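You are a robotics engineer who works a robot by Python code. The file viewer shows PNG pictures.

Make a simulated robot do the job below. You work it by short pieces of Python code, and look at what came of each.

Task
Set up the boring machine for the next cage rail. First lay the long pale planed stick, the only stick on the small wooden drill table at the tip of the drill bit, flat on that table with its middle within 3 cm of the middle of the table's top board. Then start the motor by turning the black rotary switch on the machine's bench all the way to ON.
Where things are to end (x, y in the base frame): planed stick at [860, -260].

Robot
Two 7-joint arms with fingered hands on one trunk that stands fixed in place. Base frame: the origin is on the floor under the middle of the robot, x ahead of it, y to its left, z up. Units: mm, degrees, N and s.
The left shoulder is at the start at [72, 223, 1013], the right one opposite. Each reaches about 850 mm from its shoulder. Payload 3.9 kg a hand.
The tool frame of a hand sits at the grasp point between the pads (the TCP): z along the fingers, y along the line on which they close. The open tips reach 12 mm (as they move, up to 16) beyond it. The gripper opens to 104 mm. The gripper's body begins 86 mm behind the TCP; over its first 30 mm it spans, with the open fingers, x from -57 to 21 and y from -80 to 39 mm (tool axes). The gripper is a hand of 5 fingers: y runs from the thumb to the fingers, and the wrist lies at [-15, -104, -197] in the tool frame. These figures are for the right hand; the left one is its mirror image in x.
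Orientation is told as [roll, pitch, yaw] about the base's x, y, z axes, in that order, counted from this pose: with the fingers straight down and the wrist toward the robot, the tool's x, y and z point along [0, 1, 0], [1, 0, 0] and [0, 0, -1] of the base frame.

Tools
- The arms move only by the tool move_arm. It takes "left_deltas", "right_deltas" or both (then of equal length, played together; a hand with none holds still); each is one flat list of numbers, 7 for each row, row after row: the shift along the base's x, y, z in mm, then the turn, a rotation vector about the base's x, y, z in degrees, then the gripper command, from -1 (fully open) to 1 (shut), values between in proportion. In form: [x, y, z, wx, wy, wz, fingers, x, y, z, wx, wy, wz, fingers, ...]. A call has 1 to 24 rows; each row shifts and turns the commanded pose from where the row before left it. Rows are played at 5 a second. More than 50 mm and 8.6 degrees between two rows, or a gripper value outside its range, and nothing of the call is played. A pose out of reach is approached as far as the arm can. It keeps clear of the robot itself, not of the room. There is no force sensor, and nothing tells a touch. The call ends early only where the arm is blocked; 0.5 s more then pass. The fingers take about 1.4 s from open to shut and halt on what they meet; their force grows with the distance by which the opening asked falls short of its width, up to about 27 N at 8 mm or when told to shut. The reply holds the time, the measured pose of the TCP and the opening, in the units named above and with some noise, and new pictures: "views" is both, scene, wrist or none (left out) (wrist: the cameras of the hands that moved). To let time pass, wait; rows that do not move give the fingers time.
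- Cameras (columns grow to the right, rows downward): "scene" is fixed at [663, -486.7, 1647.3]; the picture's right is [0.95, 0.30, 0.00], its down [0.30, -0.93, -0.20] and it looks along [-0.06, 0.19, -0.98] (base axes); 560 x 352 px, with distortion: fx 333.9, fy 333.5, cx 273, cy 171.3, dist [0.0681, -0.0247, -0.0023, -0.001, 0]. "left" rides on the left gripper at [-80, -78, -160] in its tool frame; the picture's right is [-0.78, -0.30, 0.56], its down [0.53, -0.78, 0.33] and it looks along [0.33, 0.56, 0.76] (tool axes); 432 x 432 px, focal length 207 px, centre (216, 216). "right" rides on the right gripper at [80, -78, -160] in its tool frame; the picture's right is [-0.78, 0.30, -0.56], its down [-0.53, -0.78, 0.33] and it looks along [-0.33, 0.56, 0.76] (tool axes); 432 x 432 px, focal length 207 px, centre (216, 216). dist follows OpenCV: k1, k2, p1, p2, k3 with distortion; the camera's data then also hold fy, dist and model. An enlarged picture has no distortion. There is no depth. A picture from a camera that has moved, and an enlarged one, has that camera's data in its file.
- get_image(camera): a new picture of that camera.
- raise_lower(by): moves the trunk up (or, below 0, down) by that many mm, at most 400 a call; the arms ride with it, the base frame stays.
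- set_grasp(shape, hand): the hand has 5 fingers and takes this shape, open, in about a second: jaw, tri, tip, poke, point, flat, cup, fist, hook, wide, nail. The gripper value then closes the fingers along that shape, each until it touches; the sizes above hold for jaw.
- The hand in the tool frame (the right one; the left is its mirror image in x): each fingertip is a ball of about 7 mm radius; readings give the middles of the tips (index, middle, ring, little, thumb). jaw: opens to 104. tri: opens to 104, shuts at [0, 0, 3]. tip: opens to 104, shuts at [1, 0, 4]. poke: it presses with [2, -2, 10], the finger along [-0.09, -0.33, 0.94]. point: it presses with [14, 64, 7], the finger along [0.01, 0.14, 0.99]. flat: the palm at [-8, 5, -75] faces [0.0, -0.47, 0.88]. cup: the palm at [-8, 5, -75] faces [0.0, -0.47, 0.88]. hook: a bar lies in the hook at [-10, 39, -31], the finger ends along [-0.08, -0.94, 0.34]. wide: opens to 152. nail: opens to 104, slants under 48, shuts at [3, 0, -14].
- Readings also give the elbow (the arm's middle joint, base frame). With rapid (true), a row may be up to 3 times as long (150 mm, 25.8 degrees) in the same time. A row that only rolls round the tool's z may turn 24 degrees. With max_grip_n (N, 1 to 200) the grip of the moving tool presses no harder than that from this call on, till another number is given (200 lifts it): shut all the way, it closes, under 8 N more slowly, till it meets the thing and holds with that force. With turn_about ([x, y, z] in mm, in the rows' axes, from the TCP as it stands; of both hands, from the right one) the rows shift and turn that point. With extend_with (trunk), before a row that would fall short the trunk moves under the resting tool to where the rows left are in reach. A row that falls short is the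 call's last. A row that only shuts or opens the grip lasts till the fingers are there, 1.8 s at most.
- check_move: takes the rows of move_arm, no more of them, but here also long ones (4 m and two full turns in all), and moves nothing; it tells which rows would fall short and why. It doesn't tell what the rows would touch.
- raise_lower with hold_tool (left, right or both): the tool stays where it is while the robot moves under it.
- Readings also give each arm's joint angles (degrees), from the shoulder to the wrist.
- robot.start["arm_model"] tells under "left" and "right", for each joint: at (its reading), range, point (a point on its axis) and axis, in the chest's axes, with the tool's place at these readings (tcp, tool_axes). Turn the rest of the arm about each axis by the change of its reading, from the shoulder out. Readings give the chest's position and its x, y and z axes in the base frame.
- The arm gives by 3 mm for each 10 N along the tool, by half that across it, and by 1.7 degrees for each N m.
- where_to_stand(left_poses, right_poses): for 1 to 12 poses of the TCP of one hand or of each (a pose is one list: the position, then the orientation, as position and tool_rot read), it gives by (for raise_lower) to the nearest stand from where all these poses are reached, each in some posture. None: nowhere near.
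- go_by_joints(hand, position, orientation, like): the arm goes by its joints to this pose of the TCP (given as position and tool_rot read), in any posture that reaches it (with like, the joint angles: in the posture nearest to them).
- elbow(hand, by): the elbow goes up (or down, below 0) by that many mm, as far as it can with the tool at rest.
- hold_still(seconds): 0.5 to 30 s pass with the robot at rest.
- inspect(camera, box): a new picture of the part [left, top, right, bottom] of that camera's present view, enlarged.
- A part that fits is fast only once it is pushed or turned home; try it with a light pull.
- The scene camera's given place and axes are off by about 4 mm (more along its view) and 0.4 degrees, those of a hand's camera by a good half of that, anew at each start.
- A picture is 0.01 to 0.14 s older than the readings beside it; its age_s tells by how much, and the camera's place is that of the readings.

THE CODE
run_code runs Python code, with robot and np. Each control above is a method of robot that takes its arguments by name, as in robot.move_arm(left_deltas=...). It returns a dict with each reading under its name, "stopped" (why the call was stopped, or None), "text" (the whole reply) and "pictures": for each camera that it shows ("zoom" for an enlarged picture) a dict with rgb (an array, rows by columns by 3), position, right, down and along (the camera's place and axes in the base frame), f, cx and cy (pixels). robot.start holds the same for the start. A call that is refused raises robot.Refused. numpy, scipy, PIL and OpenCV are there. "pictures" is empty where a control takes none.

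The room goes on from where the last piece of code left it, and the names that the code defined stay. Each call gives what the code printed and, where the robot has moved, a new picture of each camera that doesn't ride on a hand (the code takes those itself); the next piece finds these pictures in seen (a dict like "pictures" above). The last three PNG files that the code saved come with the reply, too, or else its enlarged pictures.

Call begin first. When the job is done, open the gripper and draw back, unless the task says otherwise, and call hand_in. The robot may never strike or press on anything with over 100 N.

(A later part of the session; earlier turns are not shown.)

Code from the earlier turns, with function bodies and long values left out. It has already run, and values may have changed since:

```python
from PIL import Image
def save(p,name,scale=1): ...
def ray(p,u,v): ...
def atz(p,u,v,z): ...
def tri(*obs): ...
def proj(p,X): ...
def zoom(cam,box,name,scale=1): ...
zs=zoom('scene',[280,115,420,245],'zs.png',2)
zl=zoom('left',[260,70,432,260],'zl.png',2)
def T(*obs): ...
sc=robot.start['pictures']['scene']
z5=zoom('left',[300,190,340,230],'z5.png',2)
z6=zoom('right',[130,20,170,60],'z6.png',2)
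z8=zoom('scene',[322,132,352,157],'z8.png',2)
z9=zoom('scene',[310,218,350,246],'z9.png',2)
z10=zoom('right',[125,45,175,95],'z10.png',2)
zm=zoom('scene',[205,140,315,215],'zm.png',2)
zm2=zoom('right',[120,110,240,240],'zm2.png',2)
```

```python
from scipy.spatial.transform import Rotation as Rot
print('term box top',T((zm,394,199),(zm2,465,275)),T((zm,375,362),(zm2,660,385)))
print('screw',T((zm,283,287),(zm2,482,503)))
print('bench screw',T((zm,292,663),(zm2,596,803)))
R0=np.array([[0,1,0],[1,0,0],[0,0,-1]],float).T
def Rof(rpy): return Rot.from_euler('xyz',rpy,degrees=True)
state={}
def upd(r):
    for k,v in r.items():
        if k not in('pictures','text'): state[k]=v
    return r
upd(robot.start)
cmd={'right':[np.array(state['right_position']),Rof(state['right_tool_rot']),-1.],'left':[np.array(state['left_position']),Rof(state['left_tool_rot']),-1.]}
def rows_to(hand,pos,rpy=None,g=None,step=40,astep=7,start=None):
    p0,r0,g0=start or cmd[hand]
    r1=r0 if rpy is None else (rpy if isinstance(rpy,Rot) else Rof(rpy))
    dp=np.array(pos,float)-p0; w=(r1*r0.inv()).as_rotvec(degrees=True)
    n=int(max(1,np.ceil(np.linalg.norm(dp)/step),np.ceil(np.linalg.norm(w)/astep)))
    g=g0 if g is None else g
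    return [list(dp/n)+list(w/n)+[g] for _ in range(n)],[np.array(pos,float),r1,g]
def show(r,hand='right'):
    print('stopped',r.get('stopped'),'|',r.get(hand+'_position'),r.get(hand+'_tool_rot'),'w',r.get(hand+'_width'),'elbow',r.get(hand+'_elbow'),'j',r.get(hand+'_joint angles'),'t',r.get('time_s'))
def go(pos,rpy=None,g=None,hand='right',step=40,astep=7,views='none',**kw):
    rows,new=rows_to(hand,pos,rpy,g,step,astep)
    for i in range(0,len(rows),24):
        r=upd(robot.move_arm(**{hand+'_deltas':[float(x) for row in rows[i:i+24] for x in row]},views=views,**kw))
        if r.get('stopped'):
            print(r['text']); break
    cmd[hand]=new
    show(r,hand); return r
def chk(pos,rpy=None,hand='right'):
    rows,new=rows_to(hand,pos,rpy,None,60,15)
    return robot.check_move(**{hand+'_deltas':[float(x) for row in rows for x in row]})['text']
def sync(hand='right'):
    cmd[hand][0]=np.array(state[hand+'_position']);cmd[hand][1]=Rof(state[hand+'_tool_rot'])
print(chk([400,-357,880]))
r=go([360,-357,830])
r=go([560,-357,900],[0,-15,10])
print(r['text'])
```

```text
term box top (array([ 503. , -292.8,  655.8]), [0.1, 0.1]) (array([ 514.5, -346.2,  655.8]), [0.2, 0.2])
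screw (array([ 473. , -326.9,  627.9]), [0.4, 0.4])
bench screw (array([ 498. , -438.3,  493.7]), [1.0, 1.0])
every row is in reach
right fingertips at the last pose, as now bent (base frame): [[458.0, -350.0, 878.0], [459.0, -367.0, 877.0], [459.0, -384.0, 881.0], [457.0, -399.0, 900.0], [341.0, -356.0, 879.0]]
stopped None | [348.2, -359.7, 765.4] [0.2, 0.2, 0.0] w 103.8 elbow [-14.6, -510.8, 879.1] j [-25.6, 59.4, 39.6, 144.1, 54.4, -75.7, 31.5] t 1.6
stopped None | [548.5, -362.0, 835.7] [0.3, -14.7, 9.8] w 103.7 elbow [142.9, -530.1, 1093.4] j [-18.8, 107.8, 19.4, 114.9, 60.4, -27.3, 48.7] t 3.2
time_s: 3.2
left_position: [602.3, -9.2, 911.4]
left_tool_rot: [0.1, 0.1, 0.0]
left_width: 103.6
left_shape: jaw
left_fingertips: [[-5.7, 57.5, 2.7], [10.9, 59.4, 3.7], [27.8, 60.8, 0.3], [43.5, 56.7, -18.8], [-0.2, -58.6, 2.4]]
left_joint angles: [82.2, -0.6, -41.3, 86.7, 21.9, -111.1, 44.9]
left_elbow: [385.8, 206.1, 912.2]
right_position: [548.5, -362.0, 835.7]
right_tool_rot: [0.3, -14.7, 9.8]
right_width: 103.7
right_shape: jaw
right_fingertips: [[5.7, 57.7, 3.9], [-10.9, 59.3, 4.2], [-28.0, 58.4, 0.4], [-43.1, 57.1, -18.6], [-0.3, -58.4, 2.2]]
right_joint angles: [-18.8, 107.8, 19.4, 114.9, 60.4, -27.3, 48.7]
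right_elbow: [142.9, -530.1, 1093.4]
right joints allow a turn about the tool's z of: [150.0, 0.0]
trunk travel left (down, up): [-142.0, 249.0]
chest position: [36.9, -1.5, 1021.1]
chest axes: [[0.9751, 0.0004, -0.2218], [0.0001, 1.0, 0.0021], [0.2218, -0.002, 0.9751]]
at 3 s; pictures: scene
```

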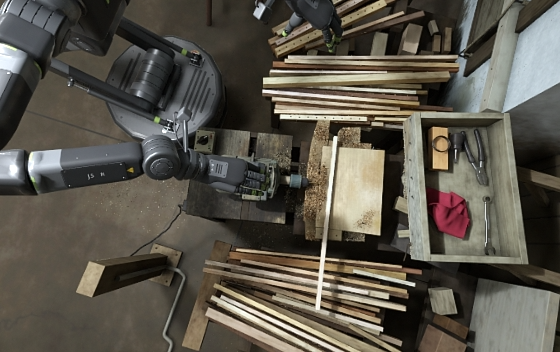

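```python
sync()
def go(pos,rpy=None,g=None,hand='right',step=40,astep=7,views='none',**kw):
    rows,new=rows_to(hand,pos,rpy,g,step,astep)
    for i in range(0,len(rows),24):
        r=upd(robot.move_arm(**{hand+'_deltas':[float(x) for row in rows[i:i+24] for x in row]},views=views,**kw))
        if r.get('stopped'): break
    cmd[hand]=new
    e=np.linalg.norm(np.array(r[hand+'_position'])-new[0]); ea=np.degrees((Rof(r[hand+'_tool_rot'])*new[1].inv()).magnitude())
    extra=[l for l in r['text'].split('\n') if not l.startswith(('time_s','left_','right_','trunk travel','chest'))]
    show(r,hand); print('   err %.1f mm %.1f deg'%(e,ea),extra)
    if e>6 or ea>4 or r.get('stopped'):
        sync(hand); raise RuntimeError('fell short')
    return r
r=upd(robot.raise_lower(by=-140,hold_tool='right')); print(r['text'])
sync(); sync('left')
for pitch in (-5,-10,-15,-20,-25):
    for p in ([807,-371,568],[858,-256,568]):
        print(pitch,p,chk(p,[0,pitch,10]))
```

```text
time_s: 6.1
left_position: [603.8, -9.0, 770.9]
left_tool_rot: [0.3, 0.1, 0.0]
left_width: 103.6
left_shape: jaw
left_fingertips: [[-5.7, 57.5, 2.7], [10.9, 59.4, 3.7], [27.8, 60.8, 0.3], [43.5, 56.7, -18.8], [-0.2, -58.6, 2.4]]
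left_joint angles: [113.7, 9.4, -56.4, 101.1, 47.6, -115.8, 68.3]
left_elbow: [476.2, 259.5, 808.2]
right_position: [549.0, -360.0, 835.4]
right_tool_rot: [0.1, -14.8, 10.3]
right_width: 103.7
right_shape: jaw
right_fingertips: [[5.7, 57.7, 3.9], [-10.9, 59.3, 4.2], [-28.0, 58.4, 0.4], [-43.1, 57.1, -18.6], [-0.3, -58.4, 2.2]]
right_joint angles: [28.3, 95.5, 33.2, 120.0, 89.6, -66.3, 26.1]
right_elbow: [168.4, -547.8, 876.5]
trunk travel left (down, up): [-2.0, 389.0]
chest position: [118.7, -1.2, 851.8]
chest axes: [[0.864, 0.0009, -0.5035], [0.0001, 1.0, 0.002], [0.5035, -0.0017, 0.864]]
-5 [807, -371, 568] every row is in reach
right fingertips at the last pose, as now bent (base frame): [[864.0, -356.0, 570.0], [868.0, -372.0, 569.0], [870.0, -389.0, 573.0], [869.0, -404.0, 592.0], [750.0, -382.0, 561.0]]
-5 [858, -256, 568] right hand would fall short: row 8 (row 8: joint 2 at its end (1 is at the shoulder); short by 23.0 mm and 1.0 degrees; another posture of the arm reaches the last pose; with extend_with the robot looks for a place from which the rows are in reach)
right fingertips at the last pose, as now bent (base frame): [[914.0, -240.0, 570.0], [918.0, -257.0, 569.0], [921.0, -274.0, 573.0], [920.0, -289.0, 592.0], [800.0, -266.0, 561.0]]
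-10 [807, -371, 568] every row is in reach
right fingertips at the last pose, as now bent (base frame): [[863.0, -356.0, 575.0], [867.0, -372.0, 574.0], [870.0, -389.0, 578.0], [867.0, -405.0, 597.0], [751.0, -381.0, 555.0]]
-10 [858, -256, 568] right hand would fall short: row 8 (row 8: joint 1, 2 at its end (1 is at the shoulder); short by 6.0 mm and 0.0 degrees; another posture of the arm reaches the last pose; with extend_with the robot looks for a place from which the rows are in reach)
right fingertips at the last pose, as now bent (base frame): [[914.0, -241.0, 575.0], [918.0, -257.0, 574.0], [920.0, -274.0, 578.0], [917.0, -290.0, 597.0], [801.0, -266.0, 556.0]]
-15 [807, -371, 568] every row is in reach
right fingertips at the last pose, as now bent (base frame): [[862.0, -356.0, 580.0], [867.0, -372.0, 579.0], [868.0, -389.0, 583.0], [864.0, -405.0, 601.0], [752.0, -381.0, 550.0]]
-15 [858, -256, 568] every row is in reach
right fingertips at the last pose, as now bent (base frame): [[913.0, -241.0, 580.0], [917.0, -257.0, 580.0], [919.0, -274.0, 583.0], [915.0, -290.0, 601.0], [802.0, -266.0, 551.0]]
-20 [807, -371, 568] every row is in reach
right fingertips at the last pose, as now bent (base frame): [[861.0, -356.0, 585.0], [865.0, -373.0, 584.0], [867.0, -390.0, 588.0], [861.0, -406.0, 605.0], [754.0, -381.0, 546.0]]
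-20 [858, -256, 568] every row is in reach
right fingertips at the last pose, as now bent (base frame): [[912.0, -241.0, 585.0], [916.0, -257.0, 585.0], [917.0, -274.0, 588.0], [912.0, -291.0, 605.0], [804.0, -266.0, 546.0]]
-25 [807, -371, 568] every row is in reach
right fingertips at the last pose, as now bent (base frame): [[859.0, -356.0, 590.0], [864.0, -373.0, 589.0], [865.0, -390.0, 593.0], [858.0, -406.0, 609.0], [756.0, -381.0, 541.0]]
-25 [858, -256, 568] every row is in reach
right fingertips at the last pose, as now bent (base frame): [[910.0, -241.0, 590.0], [914.0, -258.0, 589.0], [915.0, -275.0, 593.0], [908.0, -291.0, 609.0], [806.0, -265.0, 541.0]]
at 6 s; pictures: scene
```

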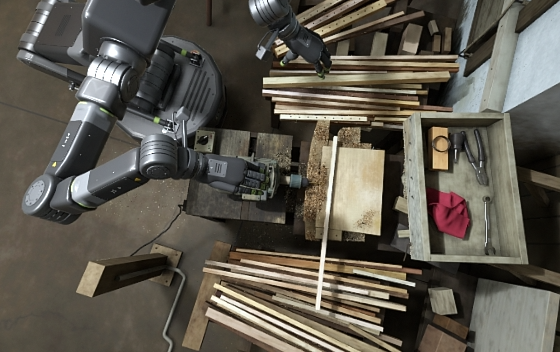

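```python
r=go([720,-380,770],[0,-12,10],g=-1)
r=go([803,-371,650],[0,-12,10],g=0.25)
r=upd(robot.hold_still(seconds=0.6))
print(r['right_fingertips'],r['right_width'])
pr2=robot.get_image(camera='right')['pictures']['right']; save(pr2,'r.png',2)
pl2=robot.get_image(camera='left')['pictures']['left']; save(pl2,'l.png',2)
print(chk([807,-371,568])); print(chk([858,-256,568]))
```

```text
stopped None | [718.3, -380.9, 769.9] [0.1, -12.0, 10.1] w 103.7 elbow [282.9, -491.3, 966.6] j [-8.5, 123.1, 36.6, 87.8, 106.4, -35.6, 12.1] t 7.5
   err 1.9 mm 0.2 deg ["right joints allow a turn about the tool's z of: [120.0, -80.0]"]
stopped None | [805.7, -370.8, 650.1] [0.1, -12.1, 10.1] w 46.2 elbow [374.5, -448.5, 909.5] j [-36.0, 134.0, 45.0, 68.2, 113.9, -22.6, 3.2] t 8.8
   err 2.7 mm 0.2 deg ["right joints allow a turn about the tool's z of: [0.0, -50.0]"]
[[6.0, 26.3, 3.9], [-10.9, 25.8, 4.5], [-27.0, 27.0, 0.1], [-42.9, 28.6, -12.7], [0.5, -27.1, 3.3]] 36.7
every row is in reach
right fingertips at the last pose, as now bent (base frame): [[832.0, -361.0, 569.0], [835.0, -378.0, 569.0], [838.0, -394.0, 573.0], [840.0, -409.0, 586.0], [782.0, -376.0, 559.0]]
every row is in reach
right fingertips at the last pose, as now bent (base frame): [[883.0, -246.0, 569.0], [886.0, -263.0, 569.0], [889.0, -279.0, 573.0], [891.0, -295.0, 586.0], [833.0, -261.0, 559.0]]
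at 10 s; pictures: scene, r.png, l.png
```

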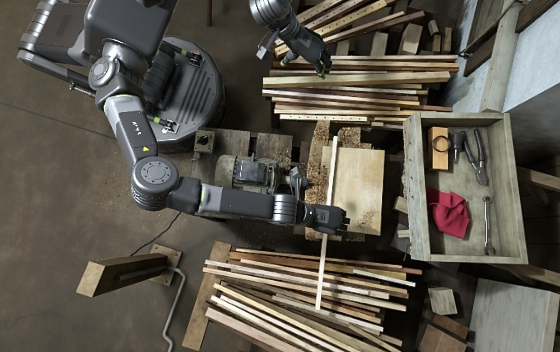

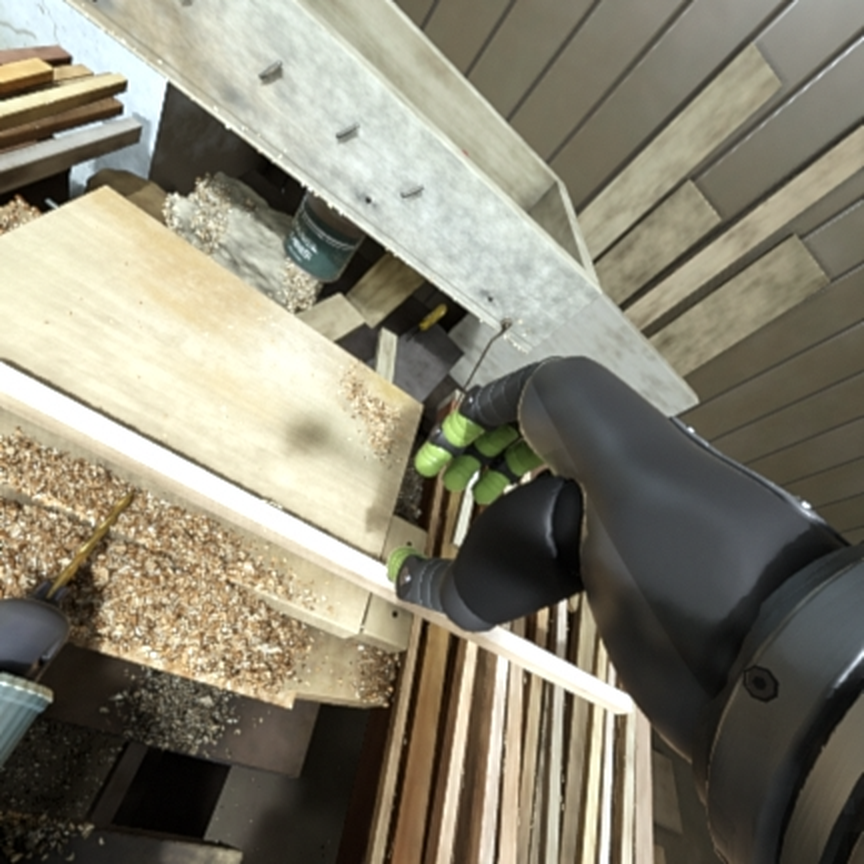

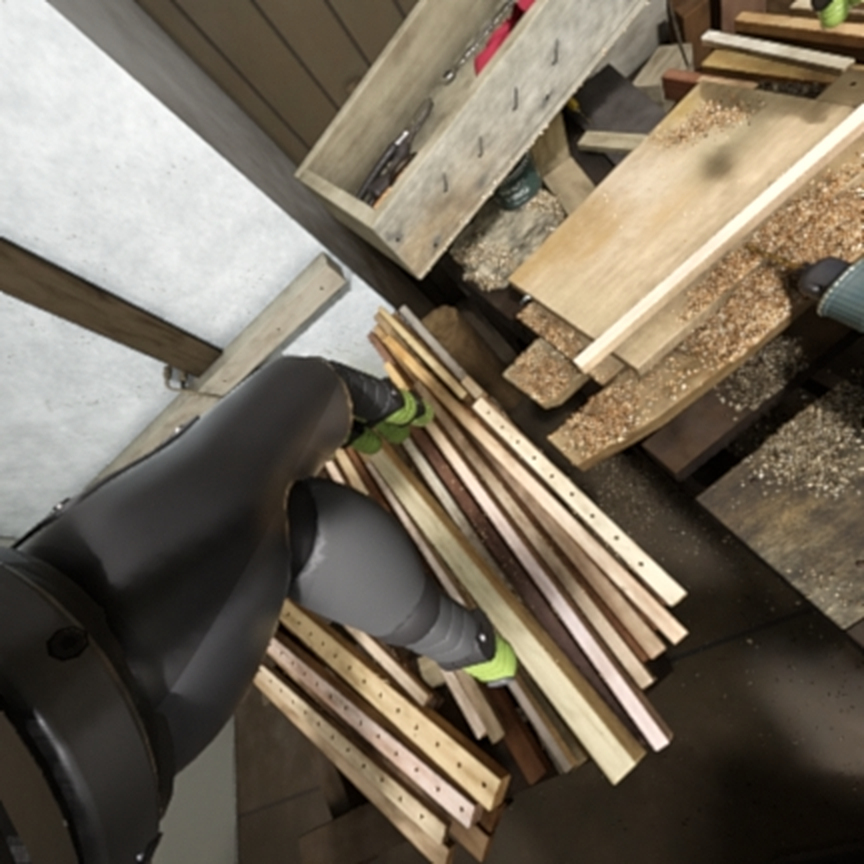

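```python
from PIL import ImageDraw
def overlay(p,segs,name,scale=2,pts=()):
    im=Image.fromarray(np.asarray(p['rgb']).astype(np.uint8)); im=im.resize((im.width*scale,im.height*scale),Image.LANCZOS); d=ImageDraw.Draw(im)
    for a,b,c in segs:
        P=[tuple(proj(p,np.array(a)+(np.array(b)-np.array(a))*t)*scale) for t in np.linspace(0,1,30)]
        d.line(P,fill=c,width=1)
    for X in pts:
        u,v=proj(p,X)*scale; d.ellipse([u-3,v-3,u+3,v+3],outline='red')
    im.save(name)
segs=[([754,-100,571],[848,-644,571],'red'),([765,-98,571],[859.5,-641,571],'red'),([754,-100,556.5],[848,-644,556.5],'blue'),
([928.7,-91.5,556],[983.7,-368.4,556],'green'),([983.7,-368.4,556],[780,-407,556],'green'),([729,-139,556],[780,-407,556],'green')]
overlay(pr2,segs,'o.png')
za=zoom('right',[100,200,220,320],'za.png',1); overlay(za,segs,'za.png')
print('far-right corner',T((zs,723,646),(pr2,421,404),(zl,509,101)))
print('far-left corner',T((zs,746,190),(pr2,106,185),(zl,143,450)))
for u,v in [(421,404),(106,185),(360,631)]: print(atz(pr2,u/2,v/2,556).round(1))
```

```text
far-right corner (array([ 985.1, -367.8,  552.3]), [1.4, 2.6, 1.9])
far-left corner (array([930.6, -91.1, 552.7]), [0.3, 2.2, 2.4])
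[ 982.3 -364.9  556. ]
[930.3 -93.3 556. ]
[ 784.2 -404.1  556. ]
at 10 s; pictures: o.png, za.png
```

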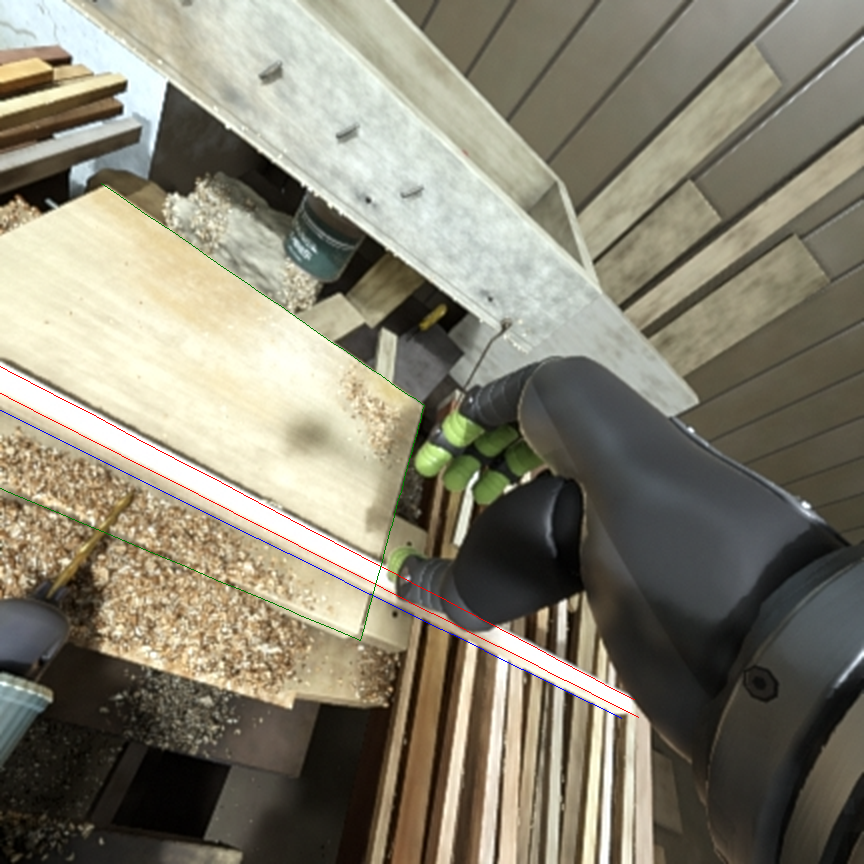

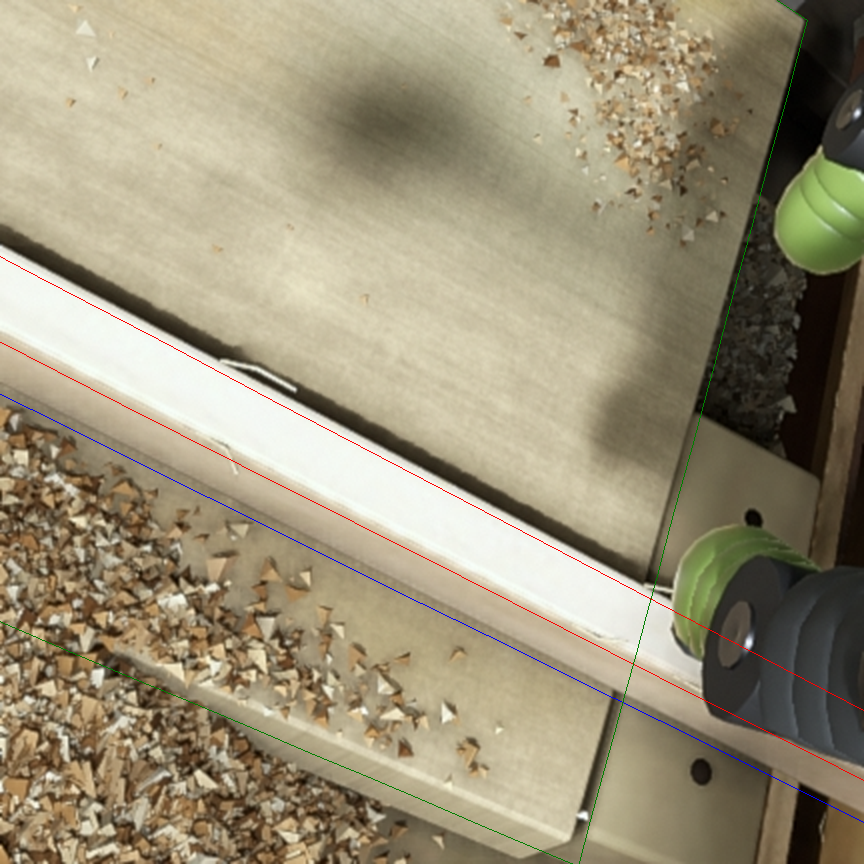

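```python
r=go([807,-369,610],[0,-8,10],g=0.5)
r=upd(robot.hold_still(seconds=0.6))
print(r['right_position'],r['right_fingertips'],r['right_width'])
def chkpath(pts,hand='right'):
    st=cmd[hand]; R=[]
    for p,o in pts:
        rows,st=rows_to(hand,p,o,None,60,15,start=st); R+=rows
    return robot.check_move(**{hand+'_deltas':[float(x) for row in R for x in row]})['text']
for pitch in(-8,-10,-12):
    print(pitch,chkpath([([808,-369,568],[0,-8,10]),([808,-369,590],None),([857,-255,590],[0,pitch,10]),([857,-255,568],None)]))
```

```text
stopped None | [808.4, -367.6, 610.6] [-0.2, -8.1, 10.1] w 25.0 elbow [388.6, -436.0, 892.6] j [-41.7, 136.6, 46.7, 63.5, 115.9, -24.3, 0.7] t 10.4
   err 2.1 mm 0.2 deg ["right joints allow a turn about the tool's z of: [0.0, -40.0]"]
[807.5, -368.3, 610.4] [[6.2, 20.1, 4.2], [-10.9, 21.4, 3.8], [-27.2, 21.0, 0.3], [-42.7, 23.3, -12.3], [-0.5, -21.4, 2.4]] 26.3
-8 right hand would fall short: row 5 (row 5: joint 1, 2 at its end (1 is at the shoulder); short by 13.0 mm and 0.0 degrees; another posture of the arm reaches the last pose; with extend_with the robot looks for a place from which the rows are in reach)
right fingertips at the last pose, as now bent (base frame): [[876.0, -246.0, 567.0], [880.0, -263.0, 567.0], [882.0, -279.0, 571.0], [885.0, -294.0, 583.0], [837.0, -259.0, 562.0]]
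-10 right hand would fall short: row 5 (row 5: joint 1, 2 at its end (1 is at the shoulder); short by 6.0 mm and 0.0 degrees; another posture of the arm reaches the last pose; with extend_with the robot looks for a place from which the rows are in reach)
right fingertips at the last pose, as now bent (base frame): [[876.0, -246.0, 567.0], [880.0, -263.0, 567.0], [882.0, -279.0, 571.0], [885.0, -294.0, 584.0], [837.0, -259.0, 561.0]]
-12 every row is in reach
right fingertips at the last pose, as now bent (base frame): [[876.0, -246.0, 568.0], [880.0, -263.0, 568.0], [882.0, -279.0, 572.0], [884.0, -294.0, 584.0], [838.0, -259.0, 560.0]]
at 11 s; pictures: scene
```

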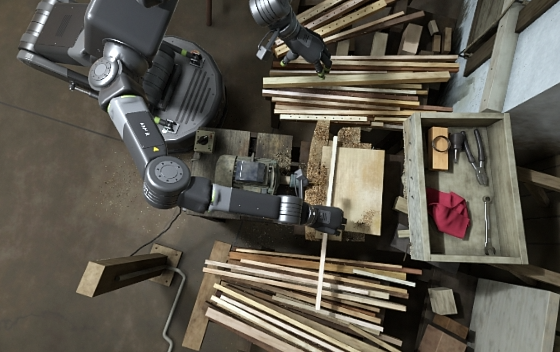

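```python
r=upd(robot.elbow(hand='right',by=-70)); show(r); print(r['text'].split('\n')[-1])
for pitch in(-8,-10):
    print(pitch,chkpath([([808,-369,568],[0,-8,10]),([808,-369,590],None),([857,-255,590],[0,pitch,10]),([857,-255,568],None)]))
```

```text
stopped None | [808.7, -370.1, 609.5] [-0.1, -8.0, 10.0] w 26.3 elbow [378.9, -459.7, 819.4] j [-61.9, 130.7, 87.3, 63.3, 86.0, -40.3, 6.2] t 12.7
chest axes: [[0.8599, 0.0009, -0.5105], [0.0, 1.0, 0.0017], [0.5105, -0.0015, 0.8599]]
-8 right hand would fall short: row 5 (row 5: joint 1, 2 at its end (1 is at the shoulder); short by 13.0 mm and 0.0 degrees; another posture of the arm reaches the last pose; with extend_with the robot looks for a place from which the rows are in reach)
right fingertips at the last pose, as now bent (base frame): [[876.0, -246.0, 567.0], [880.0, -263.0, 567.0], [882.0, -279.0, 571.0], [885.0, -294.0, 583.0], [837.0, -259.0, 562.0]]
-10 right hand would fall short: row 5 (row 5: joint 1, 2 at its end (1 is at the shoulder); short by 6.0 mm and 0.0 degrees; another posture of the arm reaches the last pose; with extend_with the robot looks for a place from which the rows are in reach)
right fingertips at the last pose, as now bent (base frame): [[876.0, -246.0, 567.0], [880.0, -263.0, 567.0], [882.0, -279.0, 571.0], [885.0, -294.0, 584.0], [837.0, -259.0, 561.0]]
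at 13 s; pictures: scene
```

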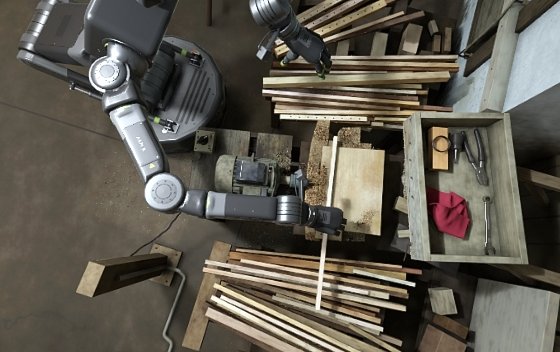

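```python
for pitch,p,yaw in[(-11,[857,-257],11.3),(-10,[855,-259],11.3),(-10,[853,-260],11.3),(-11,[856,-258],11.3),(-12,[858,-257],11.3)]:
    print(pitch,p,chkpath([([808,-369,568],[0,pitch,10]),([808,-369,590],None),(p+[590],[0,pitch,yaw]),(p+[568],None),(p+[640],None)]).split('\n')[0])
```

```text
-11 [857, -257] every row is in reach
-10 [855, -259] right hand would fall short: row 5 (row 5: joint 1, 2 at its end (1 is at the shoulder); short by 9.0 mm and 0.0 degrees; another posture of the arm reaches the last pose; with extend_with the robot looks for a place from which the rows are in reach)
-10 [853, -260] every row is in reach
-11 [856, -258] every row is in reach
-12 [858, -257] every row is in reach
at 13 s; pictures: scene
```

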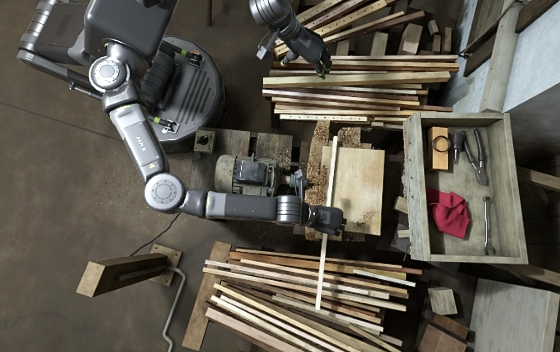

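```python
sync()
r=go([808,-369,586],[0,-9.5,10],step=12)
r=upd(robot.hold_still(seconds=0.5)); show(r)
za=zoom('right',[150,190,270,310],'za.png',1); overlay(za,segs,'za.png')
zb=zoom('scene',[300,190,370,250],'zb.png',2)
```

```text
stopped None | [806.7, -368.6, 588.1] [0.3, -9.7, 10.1] w 26.3 elbow [377.2, -462.2, 813.4] j [-62.9, 130.4, 83.6, 63.7, 87.1, -34.4, 6.8] t 14.3
   err 2.5 mm 0.4 deg ["right joints allow a turn about the tool's z of: [0.0, 0.0]"]
stopped None | [806.7, -368.8, 587.9] [0.3, -9.6, 10.0] w 26.3 elbow [378.3, -462.2, 817.1] j [-62.9, 130.4, 83.6, 63.7, 87.2, -34.4, 6.8] t 14.8
at 15 s; pictures: scene, za.png, zb.png
```

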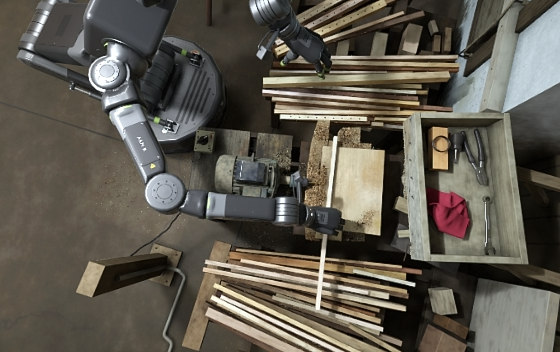

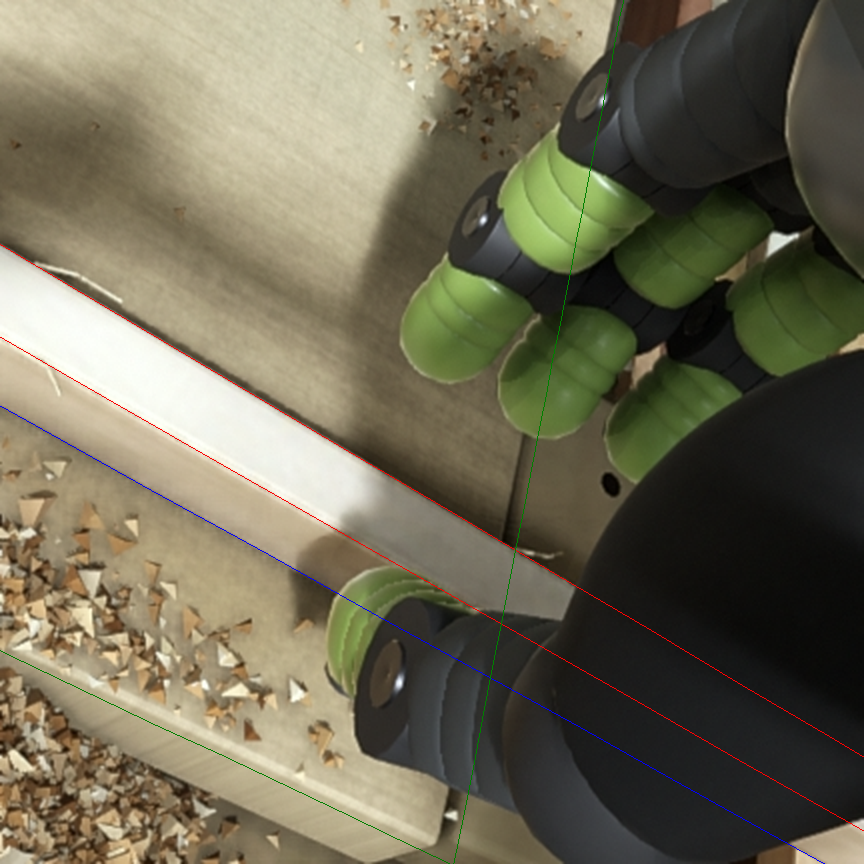

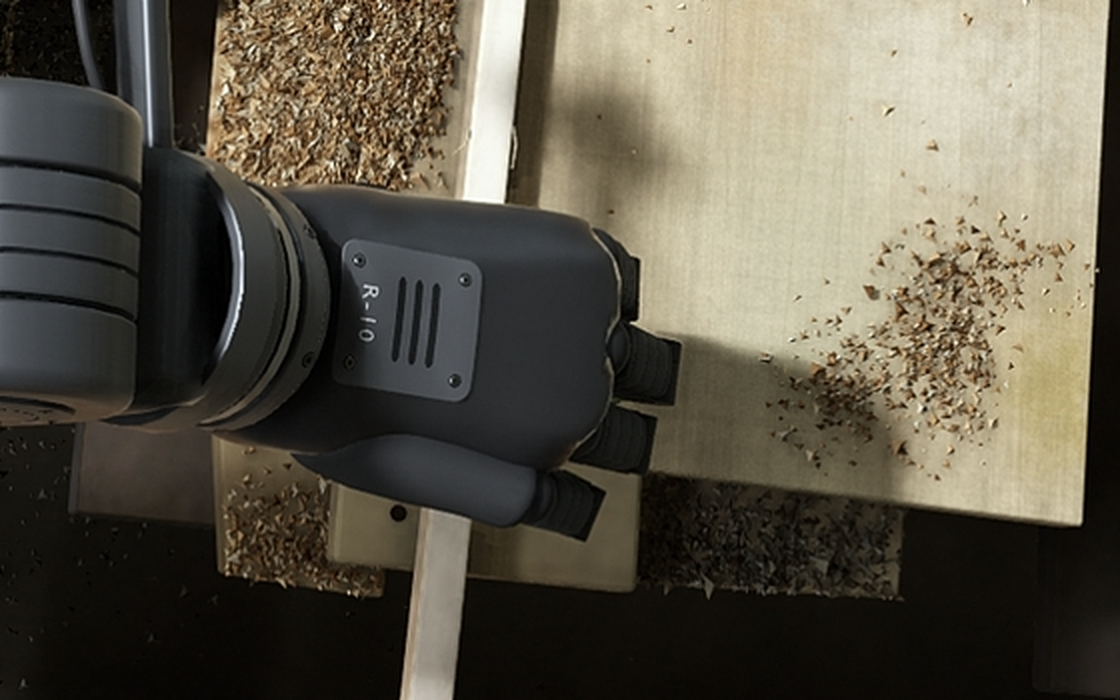

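```python
r=go([807.5,-369,567.5],step=7)
r=upd(robot.hold_still(seconds=0.5)); show(r); print(r['right_fingertips'])
za=zoom('right',[150,190,270,310],'za.png',1); overlay(za,segs,'za.png')
```

```text
stopped None | [807.1, -369.3, 567.2] [0.3, -9.6, 10.1] w 26.3 elbow [382.5, -457.3, 818.1] j [-61.3, 131.1, 76.6, 62.9, 91.0, -29.8, 6.6] t 15.8
   err 0.6 mm 0.3 deg ["right joints allow a turn about the tool's z of: [0.0, 0.0]"]
stopped None | [807.0, -369.5, 567.5] [0.3, -9.6, 10.1] w 26.3 elbow [382.5, -457.3, 818.1] j [-61.3, 131.1, 76.7, 63.0, 90.9, -29.8, 6.6] t 16.3
[[6.2, 20.1, 4.2], [-10.9, 21.4, 3.8], [-27.2, 21.0, 0.3], [-42.7, 23.3, -12.3], [-0.5, -21.4, 2.4]]
at 16 s; pictures: scene, za.png
```

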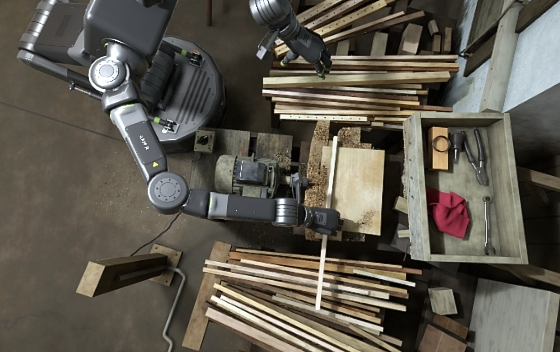

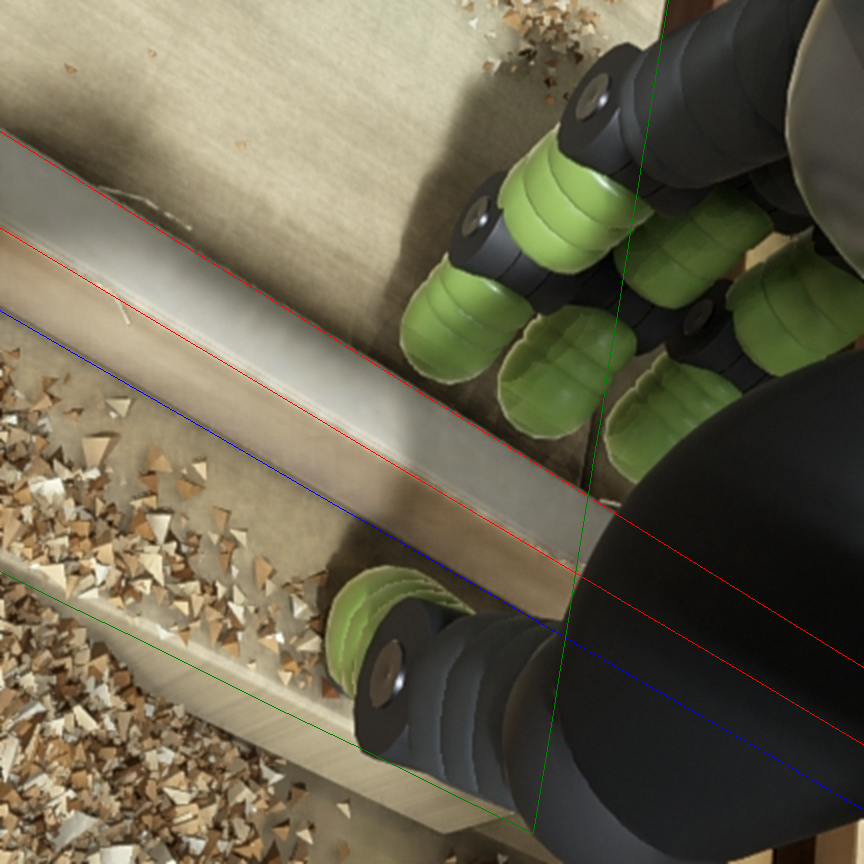

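```python
r=go(cmd['right'][0],g=1,max_grip_n=12)
r=upd(robot.hold_still(seconds=0.6)); show(r); print(r['right_fingertips'])
za=zoom('right',[150,190,270,310],'za.png',1); overlay(za,segs,'za.png')
```

```text
stopped None | [806.9, -369.6, 567.6] [0.3, -9.6, 10.1] w 5.7 elbow [382.5, -457.3, 818.1] j [-61.3, 131.1, 76.7, 63.0, 90.9, -29.8, 6.6] t 17.8
   err 0.9 mm 0.3 deg ["right joints allow a turn about the tool's z of: [0.0, 0.0]"]
stopped None | [806.9, -369.7, 567.6] [0.3, -9.6, 10.0] w 4.9 elbow [382.5, -457.3, 818.1] j [-61.3, 131.1, 76.7, 63.0, 90.9, -29.8, 6.6] t 18.4
[[7.0, 9.5, 4.8], [-11.1, 9.0, 3.6], [-28.4, 8.3, -0.5], [-42.8, 5.3, -12.4], [0.5, -13.3, 3.3]]
at 18 s; pictures: scene, za.png
```

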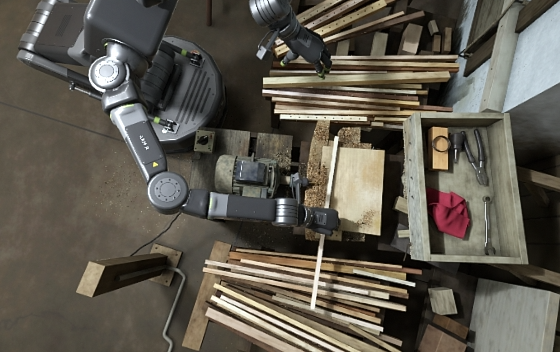

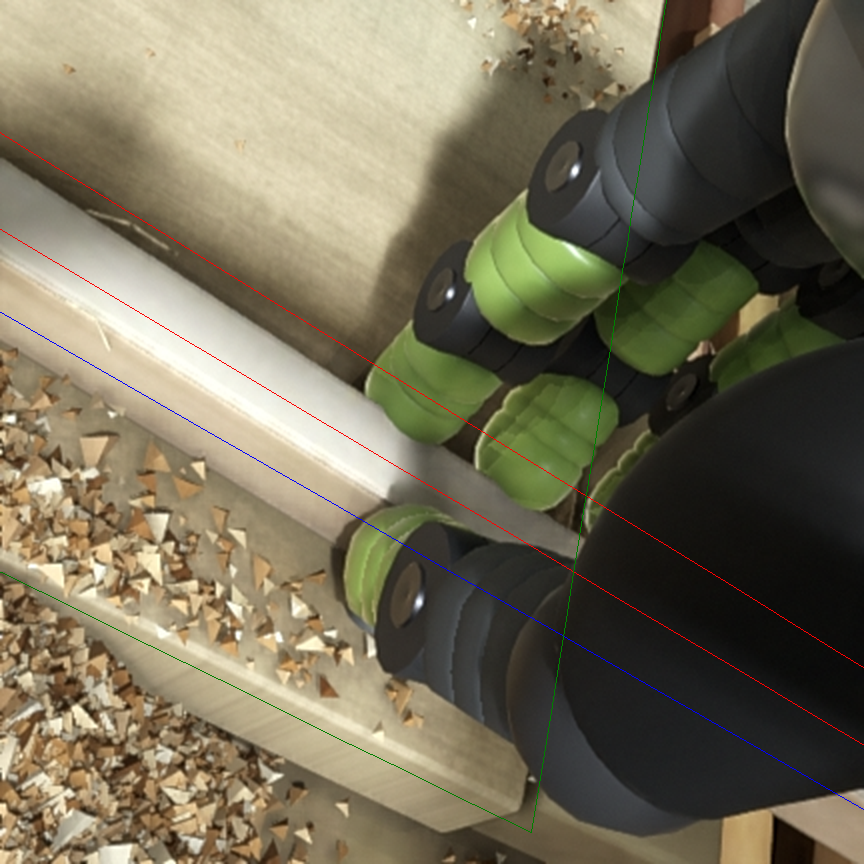

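```python
g0=dict(state)
r=go(cmd['right'][0]+[0,0,12],step=4)
r=upd(robot.hold_still(seconds=0.6)); show(r); print(r['right_fingertips'])
za=zoom('right',[150,190,270,310],'za.png',1); overlay(za,segs,'za.png')
pr3=robot.get_image(camera='right')['pictures']['right']; overlay(pr3,segs,'r.png')
zl3=zoom('left',[250,0,432,200],'l.png',1); overlay(zl3,segs,'l.png')
```

```text
stopped None | [806.6, -368.9, 579.5] [0.3, -9.6, 10.1] w 5.2 elbow [379.6, -456.7, 834.4] j [-56.0, 131.3, 69.8, 64.0, 94.8, -28.5, 7.1] t 19.5
   err 0.9 mm 0.3 deg ["right joints allow a turn about the tool's z of: [0.0, 0.0]"]
stopped None | [806.5, -369.0, 579.8] [0.3, -9.6, 10.1] w 5.1 elbow [379.6, -456.7, 834.4] j [-56.0, 131.3, 69.8, 64.0, 94.8, -28.5, 7.1] t 20.1
[[7.0, 9.5, 4.8], [-11.1, 9.0, 3.6], [-28.4, 8.3, -0.5], [-42.8, 5.3, -12.4], [0.5, -13.3, 3.3]]
at 20 s; pictures: scene, za.png, r.png, l.png
```

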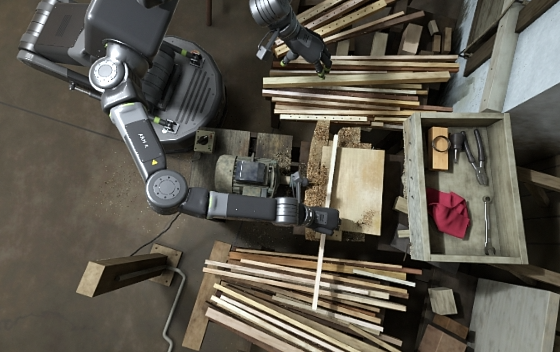

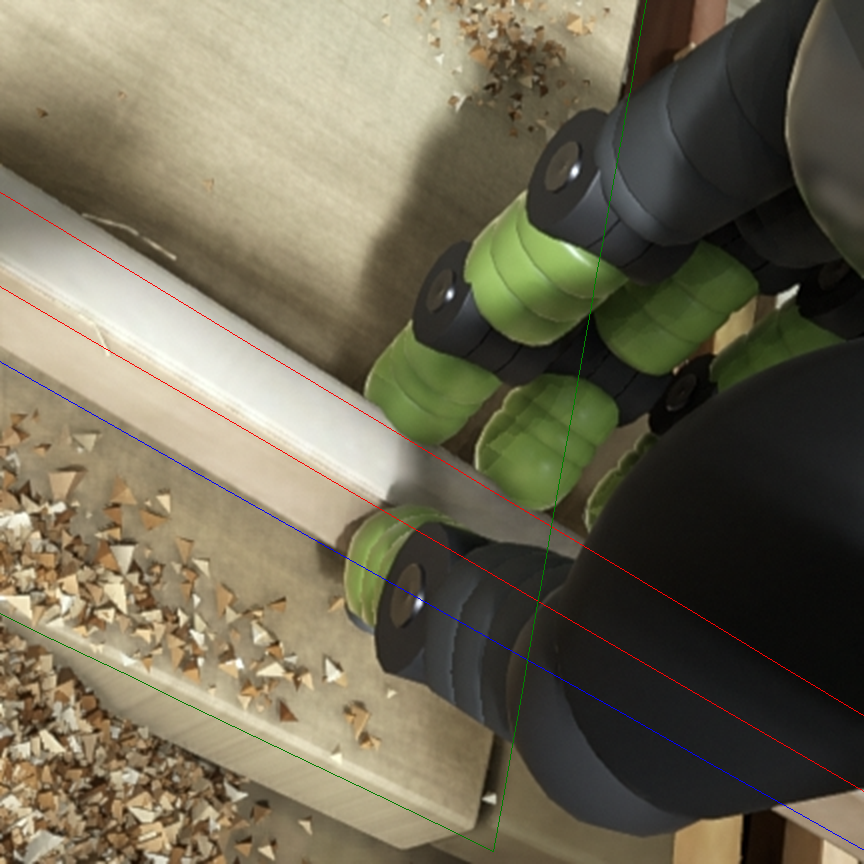

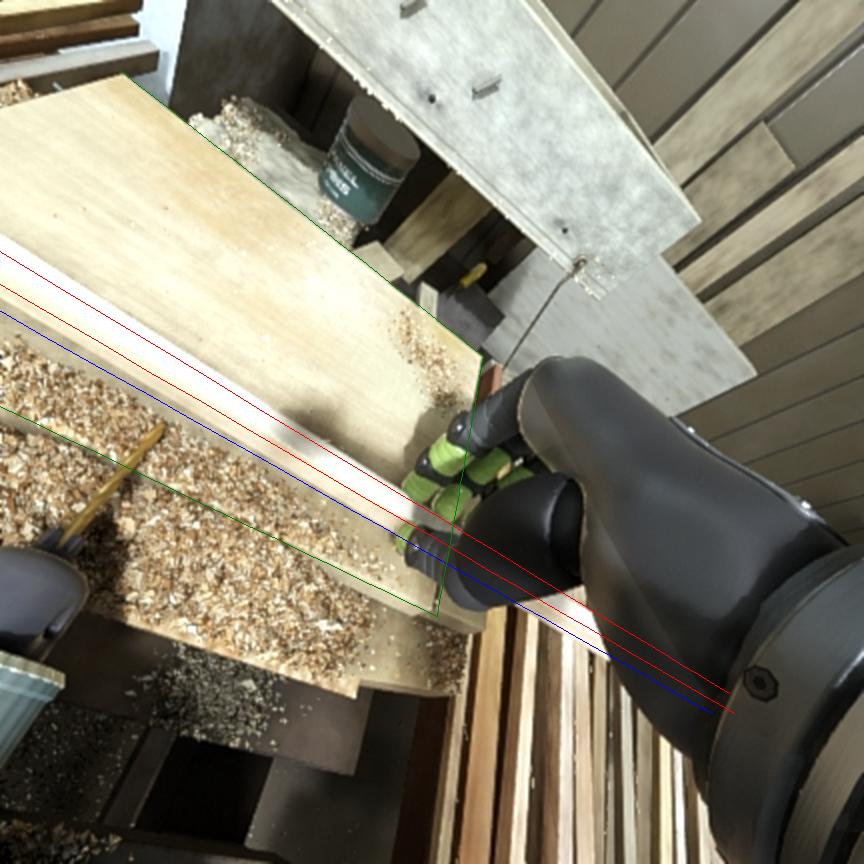

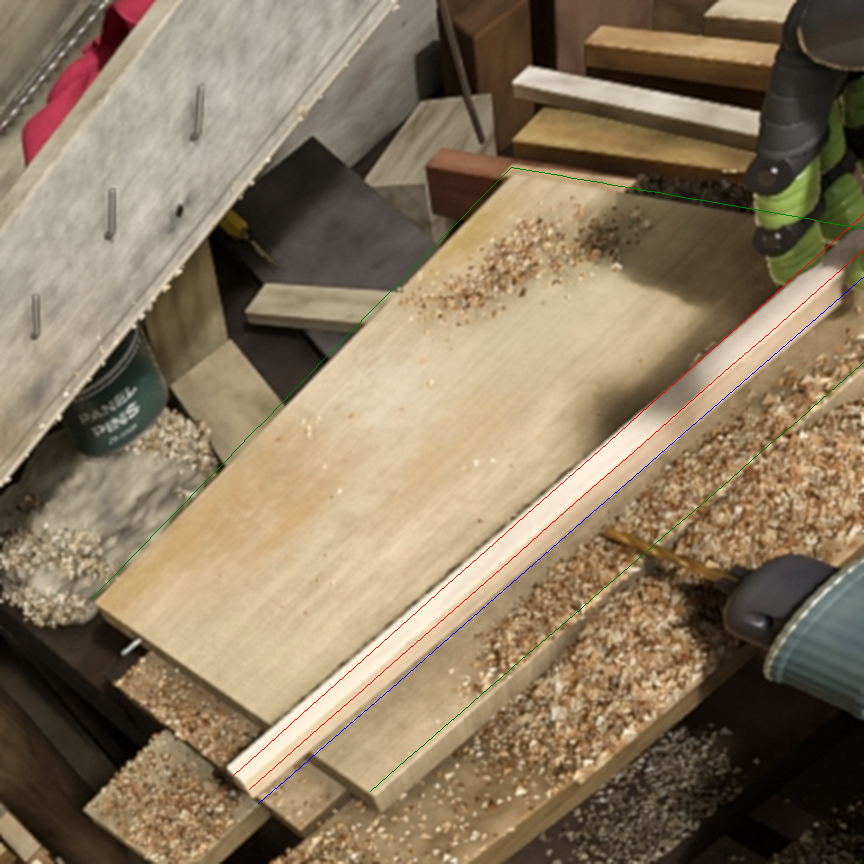

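```python
r=go(cmd['right'][0]+[0,0,18],step=5)
r=upd(robot.hold_still(seconds=0.6)); show(r); print(r['right_fingertips'])
zl3=zoom('left',[250,0,432,200],'l.png',2)
zs3=zoom('scene',[270,120,400,320],'zs.png',2)
za=zoom('right',[150,190,270,310],'za.png',2)
```

```text
stopped None | [807.8, -368.2, 597.9] [0.3, -9.7, 10.0] w 5.1 elbow [380.0, -456.3, 844.1] j [-54.1, 131.0, 69.9, 64.6, 95.1, -30.4, 7.2] t 21.3
   err 0.9 mm 0.4 deg ["right joints allow a turn about the tool's z of: [0.0, 0.0]"]
stopped None | [807.8, -368.2, 597.5] [0.3, -9.6, 10.0] w 5.1 elbow [380.0, -456.3, 844.1] j [-54.1, 131.0, 69.9, 64.6, 95.1, -30.4, 7.2] t 21.9
[[5.9, 9.2, 5.7], [-10.7, 11.0, 4.2], [-28.4, 8.3, -0.5], [-42.8, 5.3, -12.4], [-0.3, -12.2, 2.9]]
at 22 s; pictures: scene, l.png, zs.png, za.png
```

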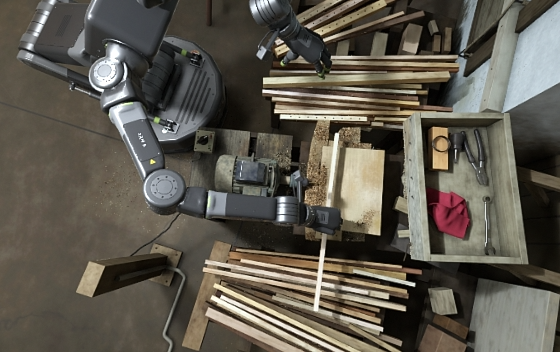

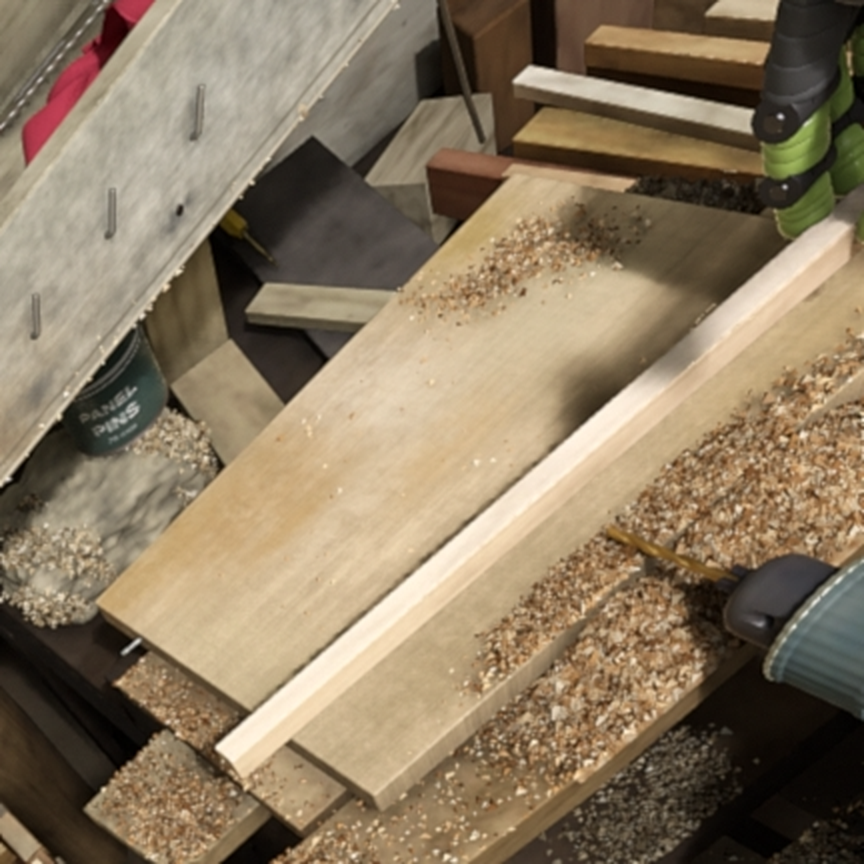

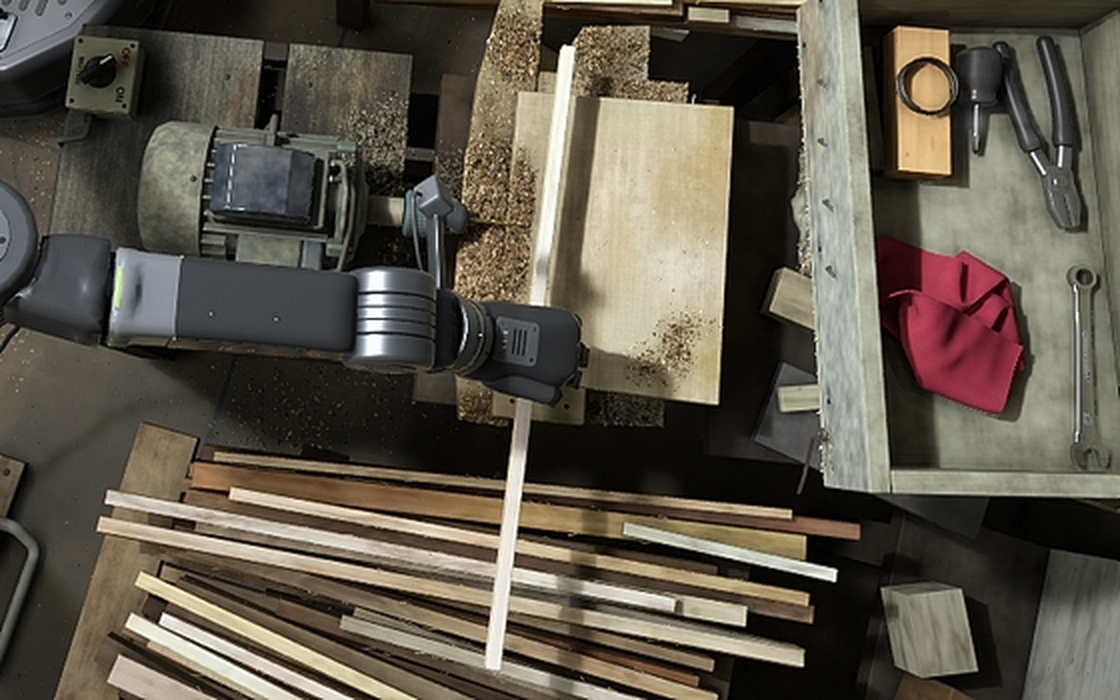

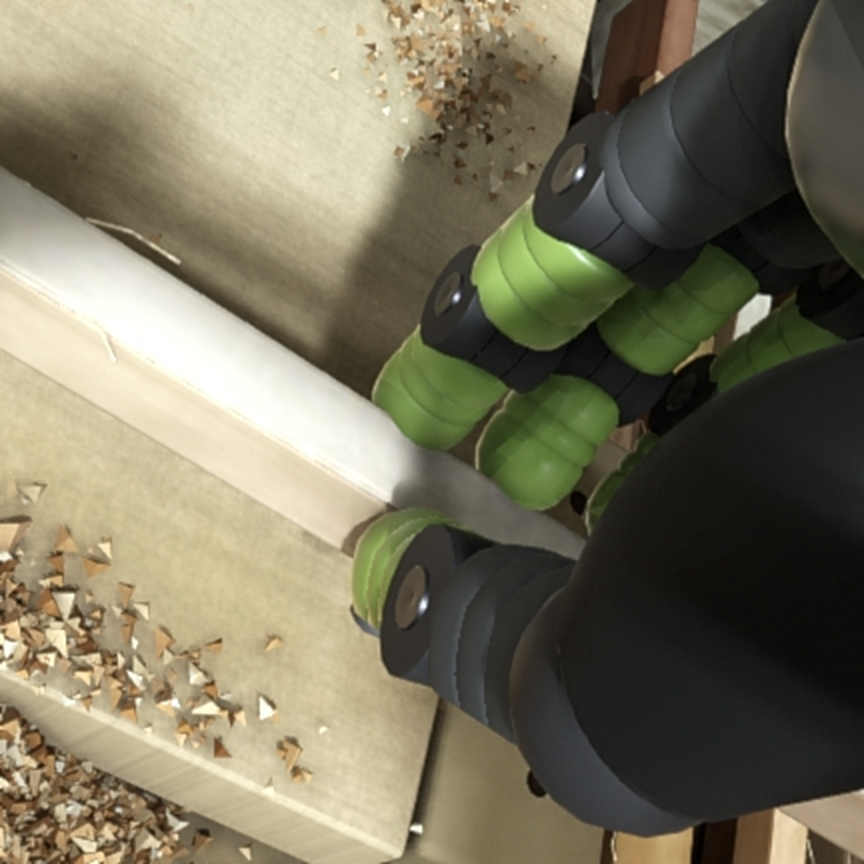

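```python
print(T((zl3,222,748),(zs3,568,46)))
print(chkpath([([830,-360,598],None),([858,-257,598],[0,-11.5,12]),([858,-257,567],None)]).split('\n')[0])
r=go([830,-350,598],step=8)
r=go([858,-257,598],[0,-11.5,12],step=10)
r=upd(robot.hold_still(seconds=0.6)); show(r); print(r['right_fingertips'])
zl3=zoom('left',[230,20,432,250],'l.png',2)
zs3=zoom('scene',[270,90,400,290],'zs.png',2)
za=zoom('right',[150,190,270,310],'za.png',2)
```

```text
(array([758.3, -99.5, 603.3]), [0.1, 0.1])
every row is in reach
stopped None | [829.5, -349.6, 596.2] [0.3, -9.6, 10.0] w 5.7 elbow [398.9, -433.5, 839.4] j [-55.2, 136.0, 70.6, 59.1, 96.9, -30.9, 6.1] t 23.0
   err 1.9 mm 0.3 deg ["right joints allow a turn about the tool's z of: [0.0, 0.0]"]
stopped None | [857.1, -256.3, 598.5] [0.2, -11.5, 12.1] w 5.1 elbow [433.9, -389.8, 835.0] j [-57.0, 146.1, 72.6, 56.6, 87.2, -30.2, 18.0] t 25.4
   err 1.2 mm 0.2 deg ["right joints allow a turn about the tool's z of: [10.0, 0.0]"]
stopped None | [856.9, -256.3, 598.9] [0.2, -11.6, 12.1] w 5.1 elbow [433.9, -389.8, 835.0] j [-57.0, 146.1, 72.6, 56.7, 87.2, -30.1, 18.0] t 26.0
[[6.2, 8.9, 3.7], [-11.0, 9.7, 3.5], [-27.0, 9.1, 0.1], [-42.8, 5.3, -12.4], [-0.3, -12.2, 2.9]]
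at 26 s; pictures: scene, l.png, zs.png, za.png
```

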